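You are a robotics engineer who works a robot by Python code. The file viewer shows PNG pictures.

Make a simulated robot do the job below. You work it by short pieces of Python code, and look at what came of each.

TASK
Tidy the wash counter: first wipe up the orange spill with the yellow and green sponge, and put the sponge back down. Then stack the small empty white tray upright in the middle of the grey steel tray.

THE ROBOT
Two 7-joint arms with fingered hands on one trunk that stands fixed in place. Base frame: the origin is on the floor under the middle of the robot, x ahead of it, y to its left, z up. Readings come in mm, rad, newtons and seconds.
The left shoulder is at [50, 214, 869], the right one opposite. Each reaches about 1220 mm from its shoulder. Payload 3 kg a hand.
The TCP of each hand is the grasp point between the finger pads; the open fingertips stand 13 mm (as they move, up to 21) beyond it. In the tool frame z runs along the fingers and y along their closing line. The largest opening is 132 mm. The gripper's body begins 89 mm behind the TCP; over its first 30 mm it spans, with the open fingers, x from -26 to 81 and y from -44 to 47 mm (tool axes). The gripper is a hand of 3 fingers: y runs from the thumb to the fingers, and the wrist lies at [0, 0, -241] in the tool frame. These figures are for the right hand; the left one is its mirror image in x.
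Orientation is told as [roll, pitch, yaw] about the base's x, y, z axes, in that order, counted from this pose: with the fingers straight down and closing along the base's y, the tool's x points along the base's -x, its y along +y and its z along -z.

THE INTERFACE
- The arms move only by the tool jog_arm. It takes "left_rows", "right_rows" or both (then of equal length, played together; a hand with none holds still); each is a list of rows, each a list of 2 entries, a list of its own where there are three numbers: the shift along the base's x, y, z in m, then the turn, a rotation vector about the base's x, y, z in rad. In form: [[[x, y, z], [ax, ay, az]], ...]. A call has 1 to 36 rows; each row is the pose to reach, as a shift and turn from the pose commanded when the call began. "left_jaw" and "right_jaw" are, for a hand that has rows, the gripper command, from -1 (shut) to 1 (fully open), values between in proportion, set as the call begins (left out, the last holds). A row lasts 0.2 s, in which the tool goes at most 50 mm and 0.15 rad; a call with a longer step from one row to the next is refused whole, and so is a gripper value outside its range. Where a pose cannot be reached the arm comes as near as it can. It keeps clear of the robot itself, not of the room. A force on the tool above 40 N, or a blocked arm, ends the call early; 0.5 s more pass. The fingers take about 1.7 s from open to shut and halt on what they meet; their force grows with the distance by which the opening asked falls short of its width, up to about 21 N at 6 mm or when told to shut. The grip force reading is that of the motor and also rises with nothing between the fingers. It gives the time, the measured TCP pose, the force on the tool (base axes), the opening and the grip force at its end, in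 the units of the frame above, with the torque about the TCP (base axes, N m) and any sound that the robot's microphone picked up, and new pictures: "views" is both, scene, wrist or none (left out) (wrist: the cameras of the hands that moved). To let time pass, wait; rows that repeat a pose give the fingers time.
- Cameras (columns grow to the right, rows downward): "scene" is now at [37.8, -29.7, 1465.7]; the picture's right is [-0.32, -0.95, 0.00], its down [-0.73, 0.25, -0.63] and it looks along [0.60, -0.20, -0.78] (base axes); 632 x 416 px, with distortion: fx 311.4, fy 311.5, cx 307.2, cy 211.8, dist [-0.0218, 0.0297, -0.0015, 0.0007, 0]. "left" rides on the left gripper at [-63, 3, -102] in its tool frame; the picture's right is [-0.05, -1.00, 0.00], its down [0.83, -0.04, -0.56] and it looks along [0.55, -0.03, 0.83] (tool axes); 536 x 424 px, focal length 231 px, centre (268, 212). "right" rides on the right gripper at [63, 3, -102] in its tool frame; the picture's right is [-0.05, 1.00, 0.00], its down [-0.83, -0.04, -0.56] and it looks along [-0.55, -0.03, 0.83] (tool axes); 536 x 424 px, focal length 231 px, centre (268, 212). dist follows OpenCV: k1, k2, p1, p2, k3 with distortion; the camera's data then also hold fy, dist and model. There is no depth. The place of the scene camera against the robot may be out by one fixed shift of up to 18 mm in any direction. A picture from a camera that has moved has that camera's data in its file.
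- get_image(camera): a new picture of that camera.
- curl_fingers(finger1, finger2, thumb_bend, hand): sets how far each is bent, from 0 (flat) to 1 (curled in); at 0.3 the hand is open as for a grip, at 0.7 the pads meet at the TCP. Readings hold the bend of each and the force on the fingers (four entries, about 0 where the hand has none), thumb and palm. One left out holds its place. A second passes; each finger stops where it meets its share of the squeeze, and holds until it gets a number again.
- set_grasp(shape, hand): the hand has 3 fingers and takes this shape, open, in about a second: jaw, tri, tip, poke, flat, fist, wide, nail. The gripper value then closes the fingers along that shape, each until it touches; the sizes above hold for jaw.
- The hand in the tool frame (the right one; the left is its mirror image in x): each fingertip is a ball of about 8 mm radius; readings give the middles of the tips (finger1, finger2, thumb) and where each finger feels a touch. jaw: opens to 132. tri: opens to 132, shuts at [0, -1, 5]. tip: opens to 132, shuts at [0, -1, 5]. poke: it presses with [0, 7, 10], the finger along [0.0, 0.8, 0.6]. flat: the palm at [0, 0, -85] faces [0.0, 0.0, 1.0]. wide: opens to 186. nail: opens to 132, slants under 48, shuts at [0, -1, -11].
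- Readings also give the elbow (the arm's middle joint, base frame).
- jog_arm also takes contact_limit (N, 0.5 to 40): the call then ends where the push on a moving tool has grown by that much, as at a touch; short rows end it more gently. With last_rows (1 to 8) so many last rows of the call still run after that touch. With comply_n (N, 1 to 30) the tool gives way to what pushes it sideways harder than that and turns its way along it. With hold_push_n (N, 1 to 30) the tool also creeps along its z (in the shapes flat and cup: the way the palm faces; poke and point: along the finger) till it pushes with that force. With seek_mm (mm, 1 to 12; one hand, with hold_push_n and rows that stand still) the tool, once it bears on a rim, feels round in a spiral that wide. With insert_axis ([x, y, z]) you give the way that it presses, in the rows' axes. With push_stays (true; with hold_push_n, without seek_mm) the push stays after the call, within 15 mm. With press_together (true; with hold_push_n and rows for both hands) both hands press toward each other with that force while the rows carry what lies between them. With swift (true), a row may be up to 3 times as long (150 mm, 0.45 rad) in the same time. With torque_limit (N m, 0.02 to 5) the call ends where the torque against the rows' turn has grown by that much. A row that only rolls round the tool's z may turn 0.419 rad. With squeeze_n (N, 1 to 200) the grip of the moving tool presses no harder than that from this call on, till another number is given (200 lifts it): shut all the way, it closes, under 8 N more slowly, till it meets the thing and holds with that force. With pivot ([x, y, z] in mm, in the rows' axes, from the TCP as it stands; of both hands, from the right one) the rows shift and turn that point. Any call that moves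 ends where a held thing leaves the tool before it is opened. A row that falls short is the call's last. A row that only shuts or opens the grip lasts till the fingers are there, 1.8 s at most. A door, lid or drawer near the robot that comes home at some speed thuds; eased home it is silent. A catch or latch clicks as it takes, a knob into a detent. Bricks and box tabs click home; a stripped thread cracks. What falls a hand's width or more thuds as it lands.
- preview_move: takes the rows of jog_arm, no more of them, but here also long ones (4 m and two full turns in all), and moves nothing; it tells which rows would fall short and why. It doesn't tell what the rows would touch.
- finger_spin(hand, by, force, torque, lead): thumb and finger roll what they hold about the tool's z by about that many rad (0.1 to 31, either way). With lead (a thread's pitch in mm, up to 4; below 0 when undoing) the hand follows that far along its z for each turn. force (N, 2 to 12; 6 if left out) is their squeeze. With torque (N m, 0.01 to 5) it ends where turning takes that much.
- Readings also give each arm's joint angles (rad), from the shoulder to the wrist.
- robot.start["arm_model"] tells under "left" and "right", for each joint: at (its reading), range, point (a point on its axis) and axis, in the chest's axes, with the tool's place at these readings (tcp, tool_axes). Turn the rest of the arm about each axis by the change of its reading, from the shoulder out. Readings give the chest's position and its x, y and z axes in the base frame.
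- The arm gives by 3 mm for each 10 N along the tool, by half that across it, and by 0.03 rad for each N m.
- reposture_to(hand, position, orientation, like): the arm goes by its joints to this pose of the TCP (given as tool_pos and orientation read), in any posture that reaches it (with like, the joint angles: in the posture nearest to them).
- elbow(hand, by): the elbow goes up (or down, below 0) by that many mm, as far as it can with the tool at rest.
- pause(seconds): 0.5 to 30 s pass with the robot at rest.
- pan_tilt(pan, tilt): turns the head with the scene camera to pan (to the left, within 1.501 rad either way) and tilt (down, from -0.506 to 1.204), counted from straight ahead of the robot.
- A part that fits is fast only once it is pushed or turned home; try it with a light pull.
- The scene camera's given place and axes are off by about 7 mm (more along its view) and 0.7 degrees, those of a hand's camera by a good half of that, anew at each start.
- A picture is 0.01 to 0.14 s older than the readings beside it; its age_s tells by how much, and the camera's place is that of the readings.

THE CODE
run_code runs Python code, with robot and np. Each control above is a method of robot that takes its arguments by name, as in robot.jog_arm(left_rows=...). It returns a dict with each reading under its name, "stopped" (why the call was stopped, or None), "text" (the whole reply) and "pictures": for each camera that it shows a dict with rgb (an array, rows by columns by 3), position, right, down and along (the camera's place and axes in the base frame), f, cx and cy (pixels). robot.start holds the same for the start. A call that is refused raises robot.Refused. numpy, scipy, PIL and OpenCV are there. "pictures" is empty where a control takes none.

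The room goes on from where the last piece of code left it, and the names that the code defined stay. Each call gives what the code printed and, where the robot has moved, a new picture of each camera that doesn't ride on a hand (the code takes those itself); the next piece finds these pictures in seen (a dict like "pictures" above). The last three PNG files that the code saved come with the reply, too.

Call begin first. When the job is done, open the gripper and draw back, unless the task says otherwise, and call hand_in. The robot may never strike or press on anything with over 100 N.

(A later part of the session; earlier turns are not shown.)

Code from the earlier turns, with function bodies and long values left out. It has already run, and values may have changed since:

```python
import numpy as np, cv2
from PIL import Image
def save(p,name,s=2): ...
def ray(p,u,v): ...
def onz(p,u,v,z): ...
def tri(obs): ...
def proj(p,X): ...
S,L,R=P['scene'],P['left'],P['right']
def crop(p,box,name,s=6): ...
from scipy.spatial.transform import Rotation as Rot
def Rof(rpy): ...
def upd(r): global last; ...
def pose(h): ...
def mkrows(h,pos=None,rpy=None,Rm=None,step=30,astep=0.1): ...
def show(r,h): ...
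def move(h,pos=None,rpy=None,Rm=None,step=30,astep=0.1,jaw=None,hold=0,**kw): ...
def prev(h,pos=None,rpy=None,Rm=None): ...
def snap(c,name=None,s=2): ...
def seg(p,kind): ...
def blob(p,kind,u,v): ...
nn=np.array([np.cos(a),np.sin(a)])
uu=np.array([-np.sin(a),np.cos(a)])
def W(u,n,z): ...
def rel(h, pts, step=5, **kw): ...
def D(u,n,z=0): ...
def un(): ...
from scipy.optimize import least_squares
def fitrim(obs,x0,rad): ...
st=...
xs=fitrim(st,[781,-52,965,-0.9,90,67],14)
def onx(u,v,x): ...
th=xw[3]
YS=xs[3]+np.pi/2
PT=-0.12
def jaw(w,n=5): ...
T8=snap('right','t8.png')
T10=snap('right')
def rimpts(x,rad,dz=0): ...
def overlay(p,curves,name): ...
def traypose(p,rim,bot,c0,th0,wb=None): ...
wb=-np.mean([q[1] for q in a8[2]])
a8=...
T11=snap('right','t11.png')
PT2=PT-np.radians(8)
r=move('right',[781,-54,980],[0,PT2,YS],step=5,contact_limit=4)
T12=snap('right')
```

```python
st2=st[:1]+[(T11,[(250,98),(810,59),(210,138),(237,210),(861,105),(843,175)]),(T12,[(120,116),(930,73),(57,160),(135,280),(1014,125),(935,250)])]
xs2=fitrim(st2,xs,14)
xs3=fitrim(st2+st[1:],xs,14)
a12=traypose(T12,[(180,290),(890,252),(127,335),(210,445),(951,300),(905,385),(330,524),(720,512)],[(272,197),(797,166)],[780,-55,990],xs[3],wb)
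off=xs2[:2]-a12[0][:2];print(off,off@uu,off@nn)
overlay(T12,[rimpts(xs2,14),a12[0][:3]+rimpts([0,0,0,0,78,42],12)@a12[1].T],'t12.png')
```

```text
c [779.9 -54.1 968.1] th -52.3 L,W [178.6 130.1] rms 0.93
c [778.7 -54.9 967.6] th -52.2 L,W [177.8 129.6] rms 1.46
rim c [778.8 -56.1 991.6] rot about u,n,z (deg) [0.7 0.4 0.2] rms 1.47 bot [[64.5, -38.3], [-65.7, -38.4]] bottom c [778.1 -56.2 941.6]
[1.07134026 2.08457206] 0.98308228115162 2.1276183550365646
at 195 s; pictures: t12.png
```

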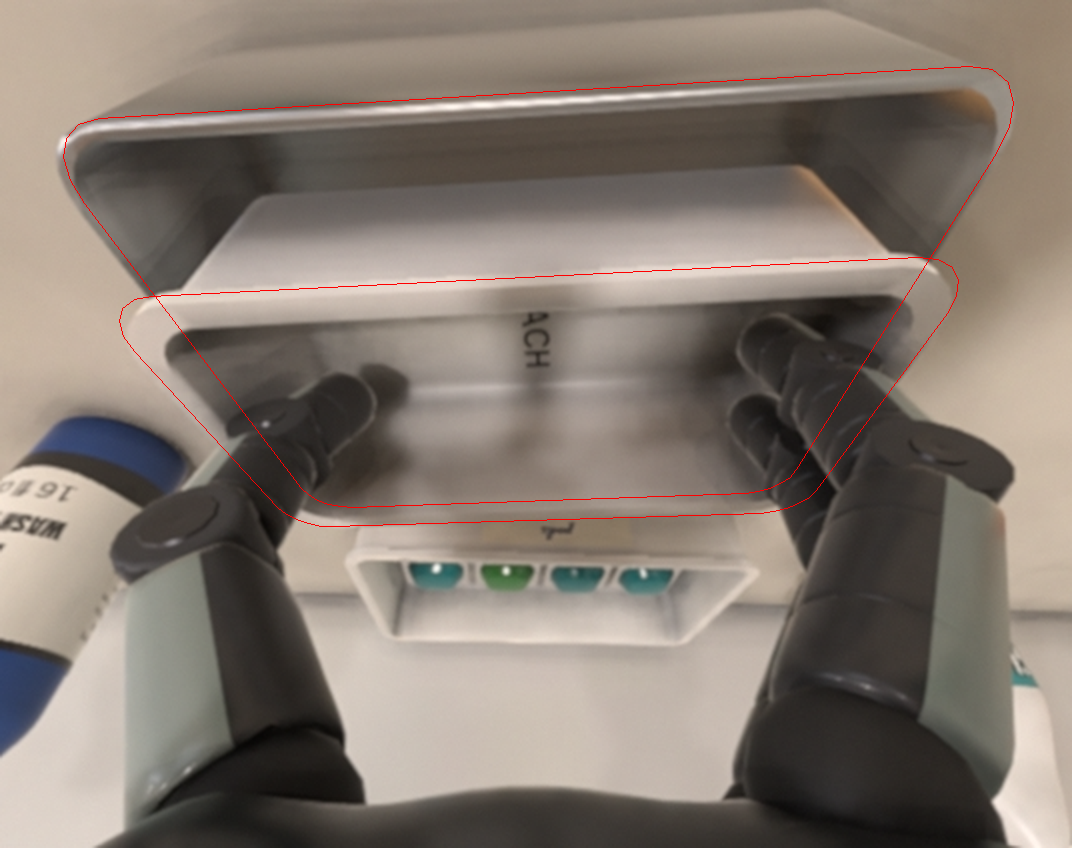

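```python
PT3=-0.272
r=move('right',[782.2,-51.8,952],[0,PT3,YS],step=4,contact_limit=4);print(r['right_finger forces'])
if r['stopped'] is None:
    r=move('right',[782.2,-51.8,934],[0,PT3,YS],step=1,contact_limit=3.5);print(r['right_finger forces'])
T13=snap('right');overlay(T13,[rimpts(xs2,14)],'t13.png')
```

```text
t 196.9 stop None | right [781.3, -51.4, 950.7] [0.001, -0.279, 0.66] F [0.2, -0.6, 0.3] T [-0.04, -0.03, 0.02] open 111.1 gf 0.0
[24.1, 10.7, 0.1, 0.0, 34.9, 0.0]
t 199.2 stop stopped in row 9 (right hand): the force on the tool changed by as much as was asked; the commanded pose now lies on the row's line, as far along as the tool got | right [782.3, -52.4, 945.3] [0.005, -0.28, 0.663] F [-0.1, -0.1, 0.0] T [0.05, 0.02, 0.04] open 111.8 gf 0.0
[25.3, 11.3, 0.0, 0.0, 36.4, 0.0]
at 199 s; pictures: scene, t13.png
```

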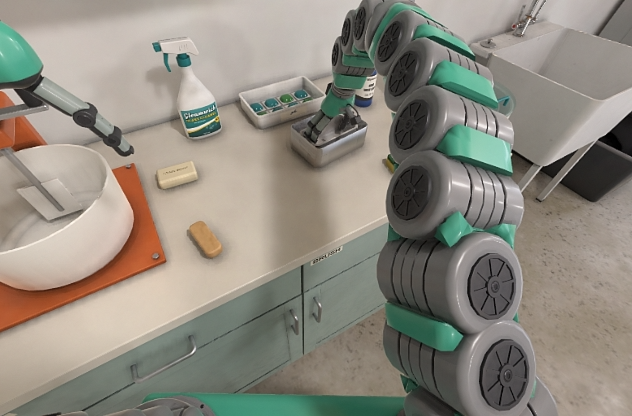

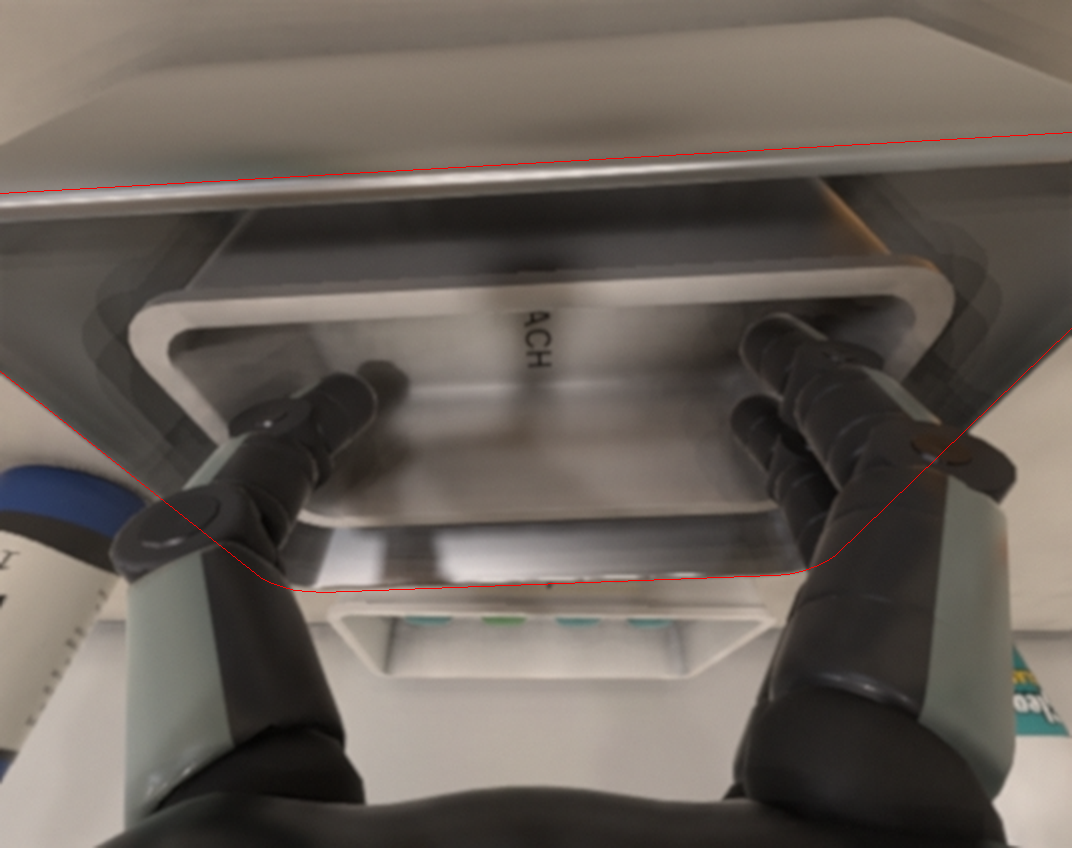

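```python
r=rel('right',[[0,0,-1.5],[0,0,-1.5],[0,0,-1.5],[0,0,-1.5]],step=1)
r=jaw(80,6)
r=jaw(80,5)
T14=snap('right','t14.png')
if max(r['right_finger forces'])<0.6:
    move('right',[781,-53,975],[0,PT3,YS],step=4,contact_limit=3)
    move('right',[776,-57,1020],[0,PT3,YS],step=10,hold=1)
    T15=snap('right');overlay(T15,[rimpts(xs2,14)],'t15.png')
```

```text
t 200.7 stop None | right [782.1, -52.3, 944.8] [0.009, -0.275, 0.66] F [-0.4, 0.0, 3.7] T [0.27, 0.15, 0.03] open 110.8 gf 0.0
t 207.2 stop None | right [780.7, -53.0, 945.0] [0.009, -0.274, 0.659] F [-0.4, -0.3, 4.4] T [0.27, 0.29, -0.01] open 111.4 gf 0.1
   [29.3, 6.5, 0.0, 0.1, 36.4, 0.0] [[11.7, 60.2, 5.7], [-12.0, 60.8, 5.0], [0.2, -53.9, 4.3]]
t 208.3 stop None | right [780.8, -53.1, 945.0] [0.008, -0.274, 0.659] F [-0.4, -0.1, 4.7] T [0.22, 0.22, 0.0] open 110.8 gf 0.0
   [27.5, 7.3, 0.0, 0.0, 34.4, 0.1] [[11.7, 60.2, 5.7], [-11.5, 62.0, 4.6], [-0.4, -56.3, 3.4]]
at 208 s; pictures: scene, t14.png
```

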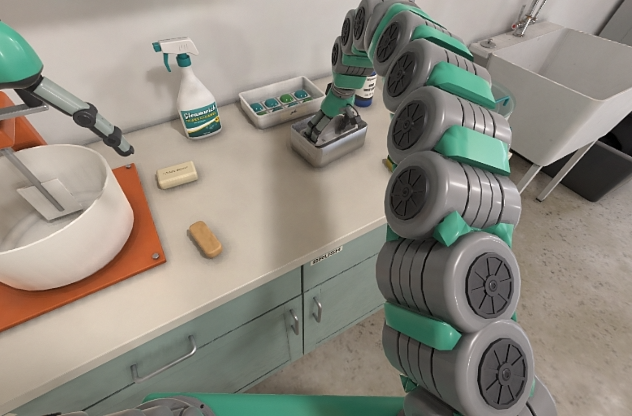

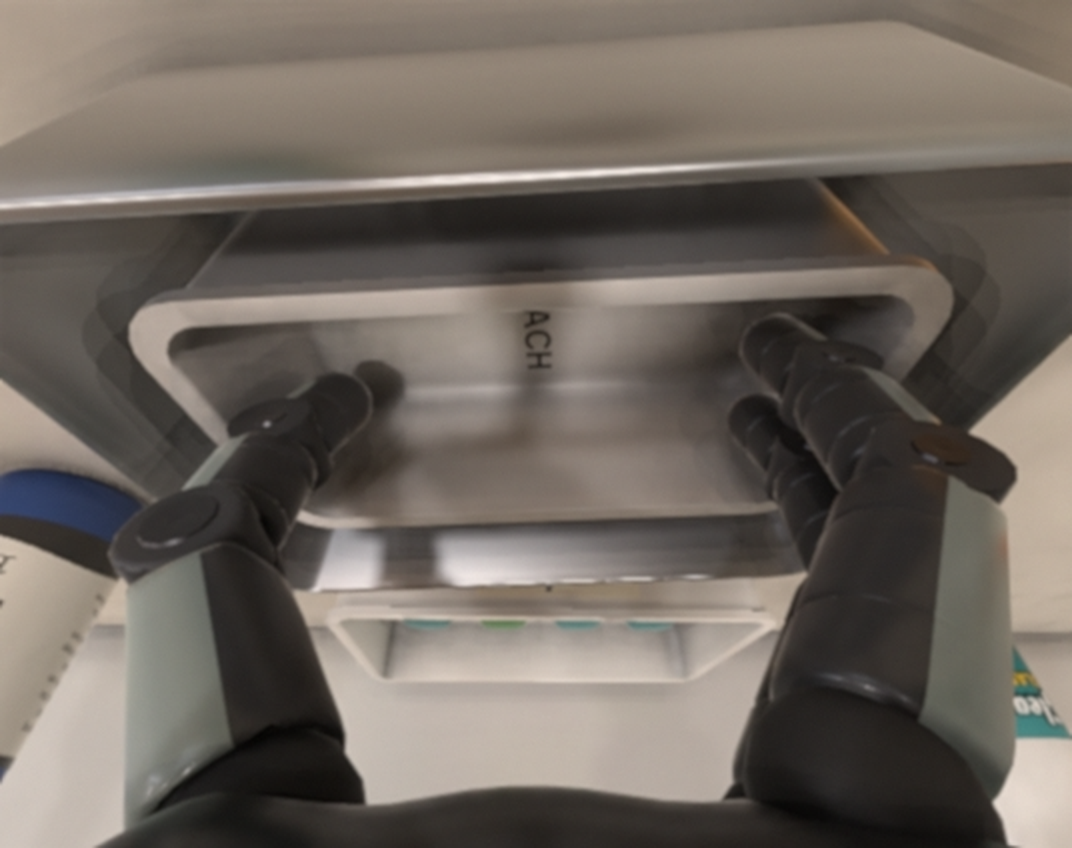

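```python
r=upd(robot.jog_arm(right_rows=[[[0,0,0.0005],[0,0,0]]]*5,right_jaw=-1+2*76/132,squeeze_n=200));show(r,'right');print(r['right_finger forces'],r['right_fingertips'],r['right_bend'])
print(r['text'][-400:])
```

```text
t 214.3 stop None | right [782.3, -52.9, 945.0] [0.004, -0.276, 0.661] F [0.0, -0.1, 0.9] T [0.09, 0.1, -0.02] open 110.7 gf 0.1
[28.2, 6.9, 0.1, 0.1, 35.1, 0.1] [[11.7, 60.2, 5.7], [-11.8, 61.1, 5.9], [-0.5, -54.3, 3.7]] [0.37, 0.38, 0.37]
.5, -54.3, 3.7]]
right_touch: [[12.1, 71.2, -16.2], [-10.8, 71.9, -11.2], [0.2, -72.3, -14.7]]
right_joint angles: [-0.592, 0.278, 0.304, 0.187, -0.255, 0.414, -2.107]
right_elbow: [483.7, -141.1, 1287.0]
right joints allow a turn about the tool's z of: [5.236, -0.873]
chest position: [-0.1, 0.7, 953.6]
chest axes: [[1.0, 0.0, 0.0], [0.0, 1.0, 0.0], [0.0, 0.0, 1.0]]
head pan, tilt: [-0.002, 0.888]
at 214 s; pictures: scene
```

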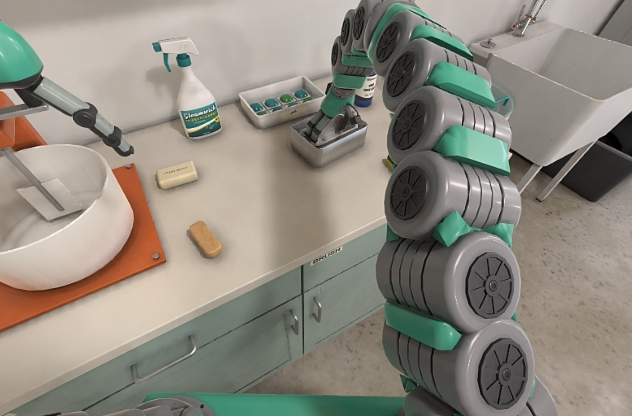

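```python
r=upd(robot.curl_fingers(finger1=0.48,finger2=0.48,thumb_bend=0.48,hand='right'));show(r,'right');print(r['right_finger forces'],r['right_fingertips'],r['right_bend'],r['right_shape'])
print(r['text'][-300:])
```

```text
t 215.2 stop None | right [782.6, -52.9, 944.6] [-0.002, -0.276, 0.661] F [-0.3, 0.3, 0.8] T [0.02, 0.02, -0.01] open 77.3 gf 0.0
[0.0, 0.0, 0.0, 0.0, 0.1, 0.1] [[12.4, 44.8, 6.8], [-12.4, 46.2, 7.0], [0.1, -47.6, 4.8]] [0.47, 0.46, 0.47] fingers
: [[12.4, 44.8, 6.8], [-12.4, 46.2, 7.0], [0.1, -47.6, 4.8]]
right_joint angles: [-0.592, 0.276, 0.302, 0.188, -0.258, 0.41, -2.103]
right_elbow: [480.9, -146.6, 1289.1]
chest position: [-0.1, 0.7, 953.6]
chest axes: [[1.0, 0.0, 0.0], [0.0, 1.0, 0.0], [0.0, 0.0, 1.0]]
head pan, tilt: [-0.002, 0.888]
at 215 s; pictures: scene
```

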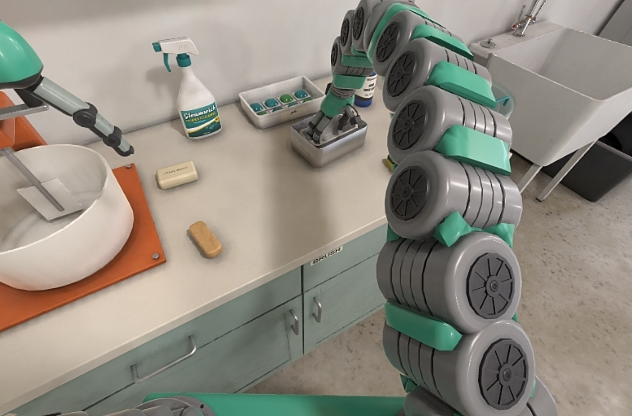

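```python
r=move('right',[782,-53,975],[0,PT3,YS],step=4,contact_limit=4);print(r['right_finger forces'],r['right_opening'])
r=move('right',[782,-53,1020],[0,PT3,YS],step=10,hold=1)
T15=snap('right');overlay(T15,[rimpts(xs2,14)],'t15.png')
r=move('right',[775,-58,1070],[0,-0.25,YS],step=10,hold=1)
T16=snap('right','t16.png')
```

```text
t 217.2 stop None | right [779.8, -53.5, 975.7] [0.005, -0.269, 0.664] F [0.5, 0.3, -0.2] T [-0.01, -0.01, 0.04] open 77.2 gf 0.0
[0.1, 0.1, 0.0, 0.0, 0.0, 0.0] 77.2
t 218.8 stop None | right [784.8, -51.3, 1019.7] [-0.002, -0.276, 0.654] F [-0.4, -0.9, -0.5] T [0.01, -0.04, -0.02] open 77.2 gf 0.1
t 220.4 stop None | right [773.2, -58.1, 1069.2] [0.001, -0.248, 0.663] F [-0.2, 0.4, 0.2] T [0.06, 0.0, -0.06] open 77.2 gf 0.0
at 220 s; pictures: scene, t15.png, t16.png
```

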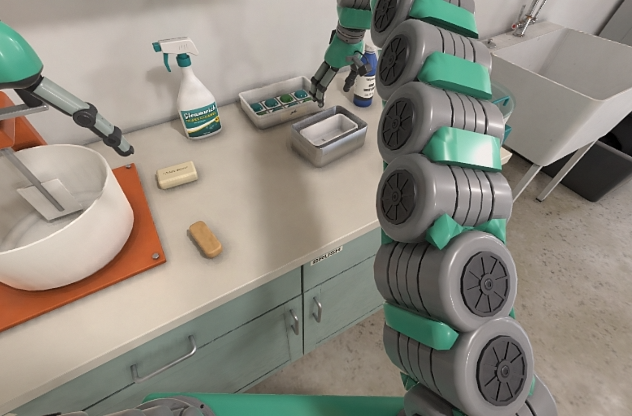

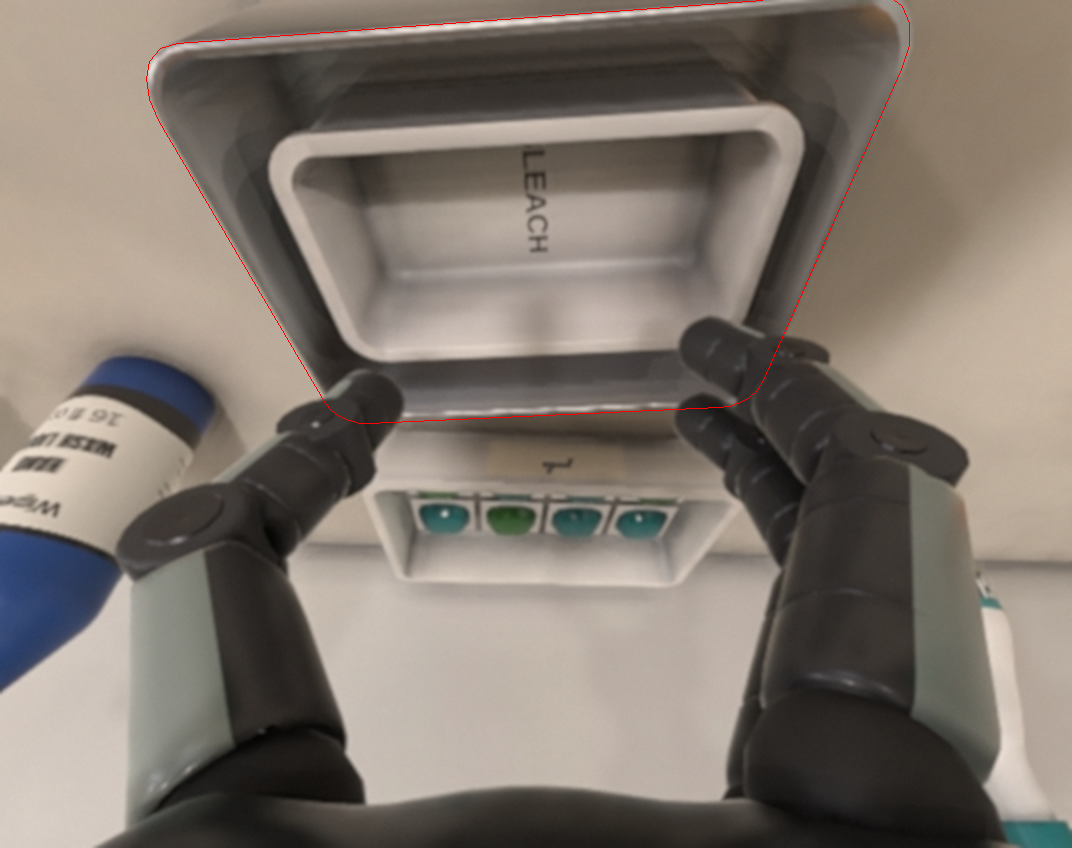

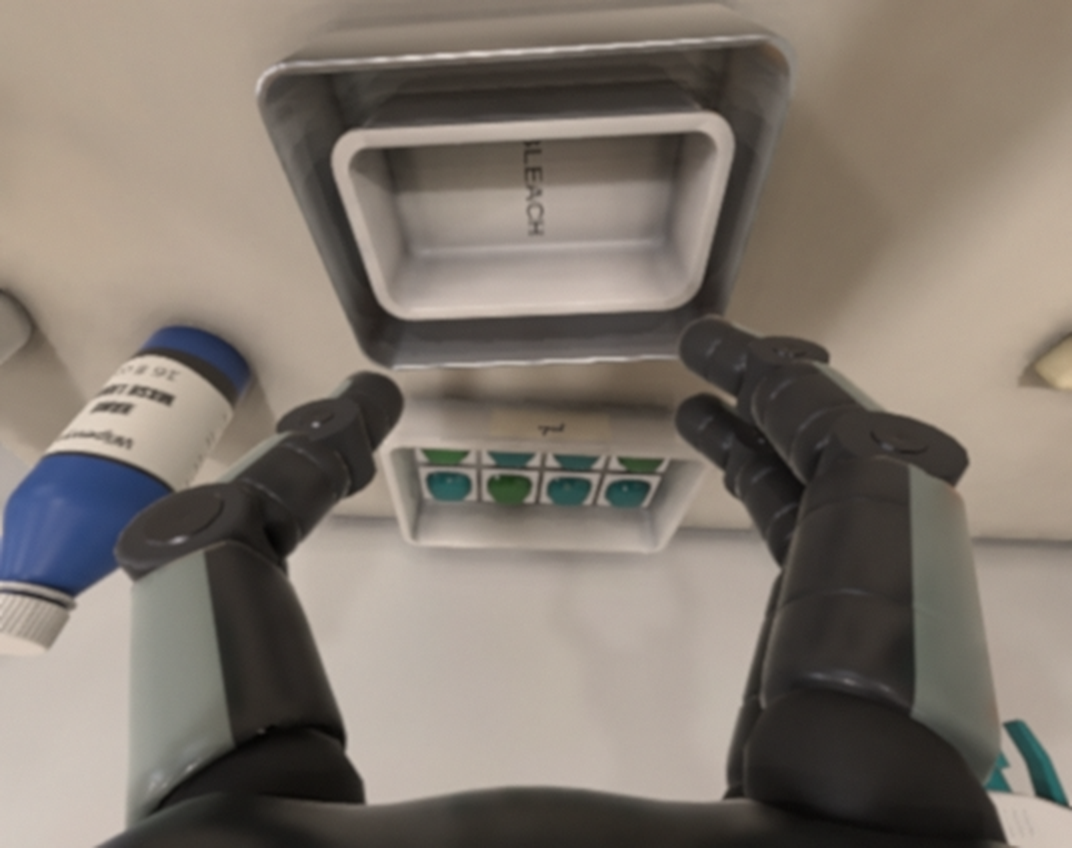

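```python
xa=fitrim([(T15,[(310,130),(760,103),(268,170),(338,335),(400,362),(660,351),(752,305),(805,145)]),(T16,[(365,126),(700,110),(331,160),(373,290),(420,321),(660,311),(702,280),(735,145)])],[780,-54,955,-0.91,78,42],12)
xb=fitrim([(T15,[(190,43),(740,0),(147,80),(320,395),(420,421),(660,410),(790,325),(912,35)]),(T16,[(295,61),(760,33),(257,95),(360,345),(400,368),(660,358),(735,275),(794,65)])],xs2,14)
print('offset',xa[:2]-xb[:2])
move('right',[600,-160,1080],[0,-0.1,YS],step=20,hold=1)
upd(robot.set_grasp(shape='jaw',hand='right'))
T17=snap('right','t17.png')
move('right',[454,-279,1200],[0,0,-0.15],step=20,jaw=1,hold=1)
r=upd(robot.pan_tilt(pan=-0.326,tilt=0.888)); SF=r['pictures']['scene']
Image.fromarray(np.vstack([S['rgb'][20:310,20:420],SF['rgb'][20:310,20:420]])).resize((1000,1450),Image.LANCZOS).save('cmp.png')
```

```text
c [777.5 -54.2 958.1] th -52.7 L,W [154.1  84.2] rms 0.64
c [775.4 -57.4 975.8] th -52.2 L,W [169.6 122.7] rms 0.69
offset [2.05300677 3.17258269]
t 223.1 stop None | right [600.3, -159.9, 1080.7] [-0.002, -0.106, 0.659] F [0.6, -0.4, 1.2] T [0.01, -0.01, -0.03] open 77.2 gf 0.2
t 227.1 stop None | right [454.2, -280.2, 1200.3] [0.004, 0.003, -0.143] F [0.1, -0.2, -0.5] T [-0.01, -0.03, 0.0] open 131.8 gf 0.1
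at 228 s; pictures: scene, t17.png, cmp.png
```

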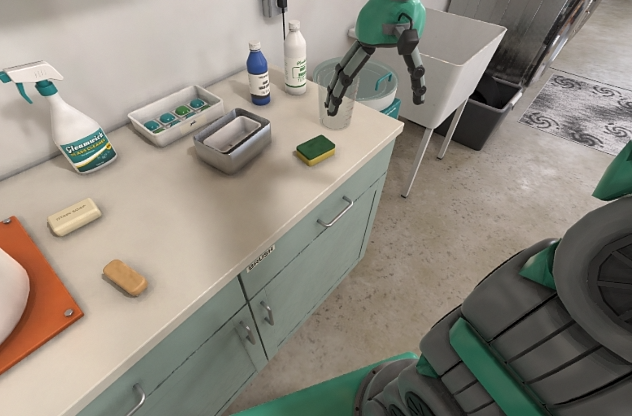

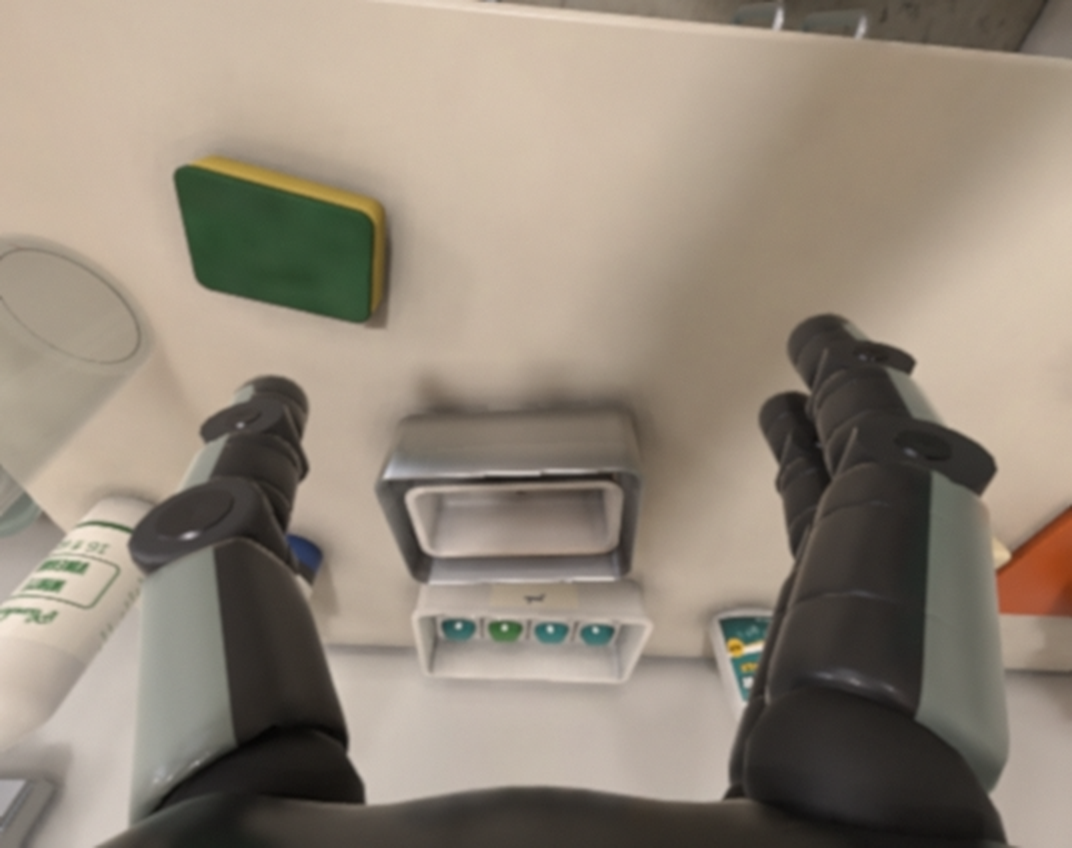

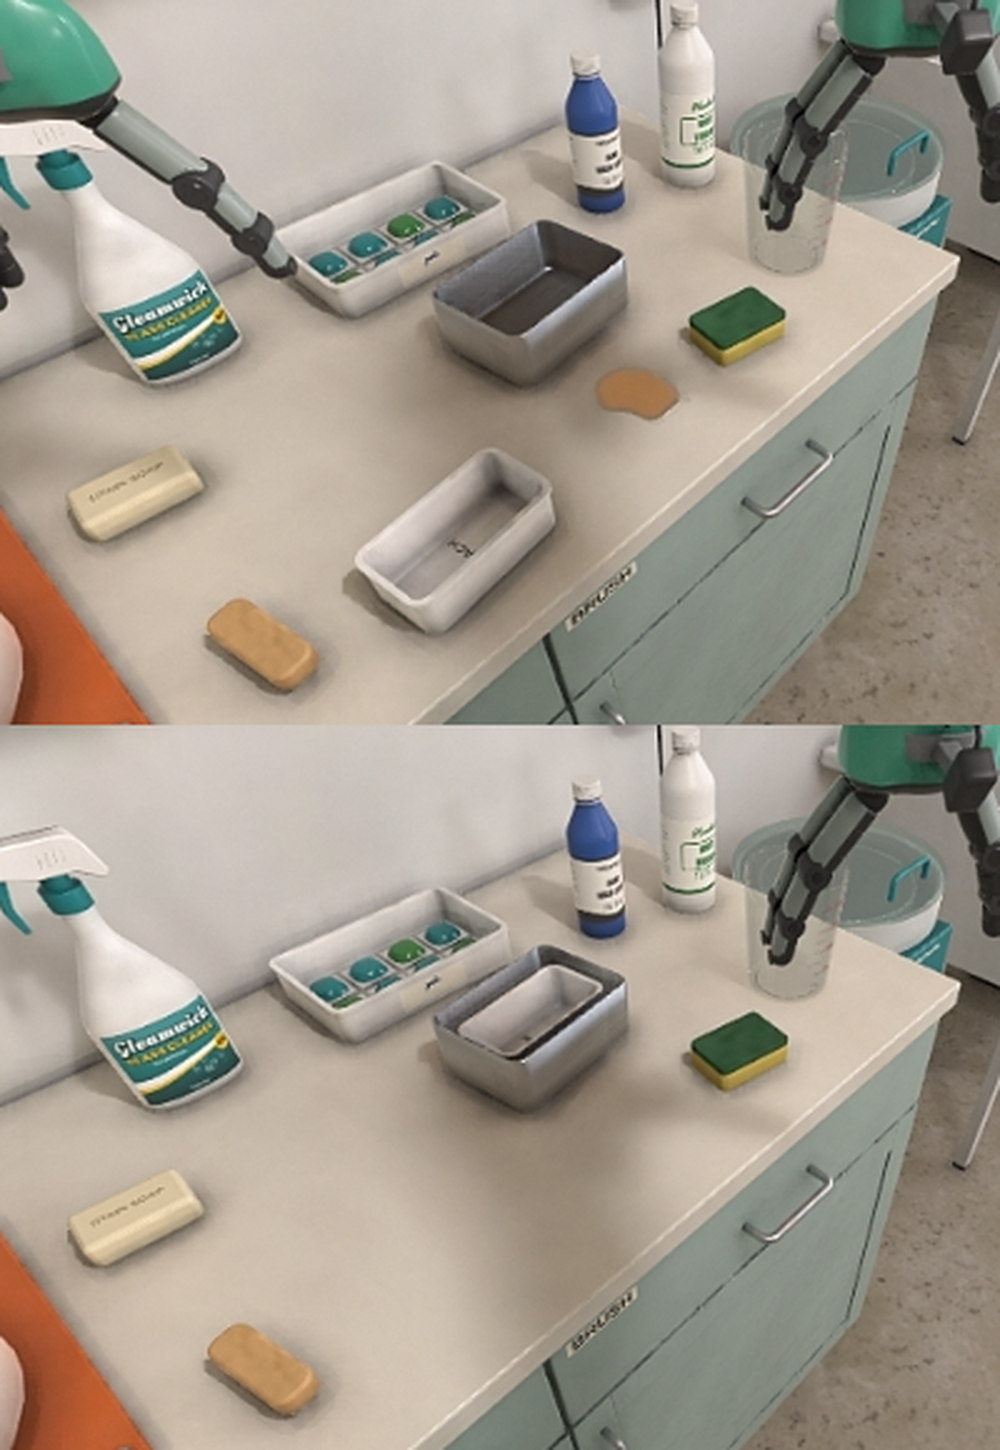

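Request:
hand_in()

```text
Handed in.
```

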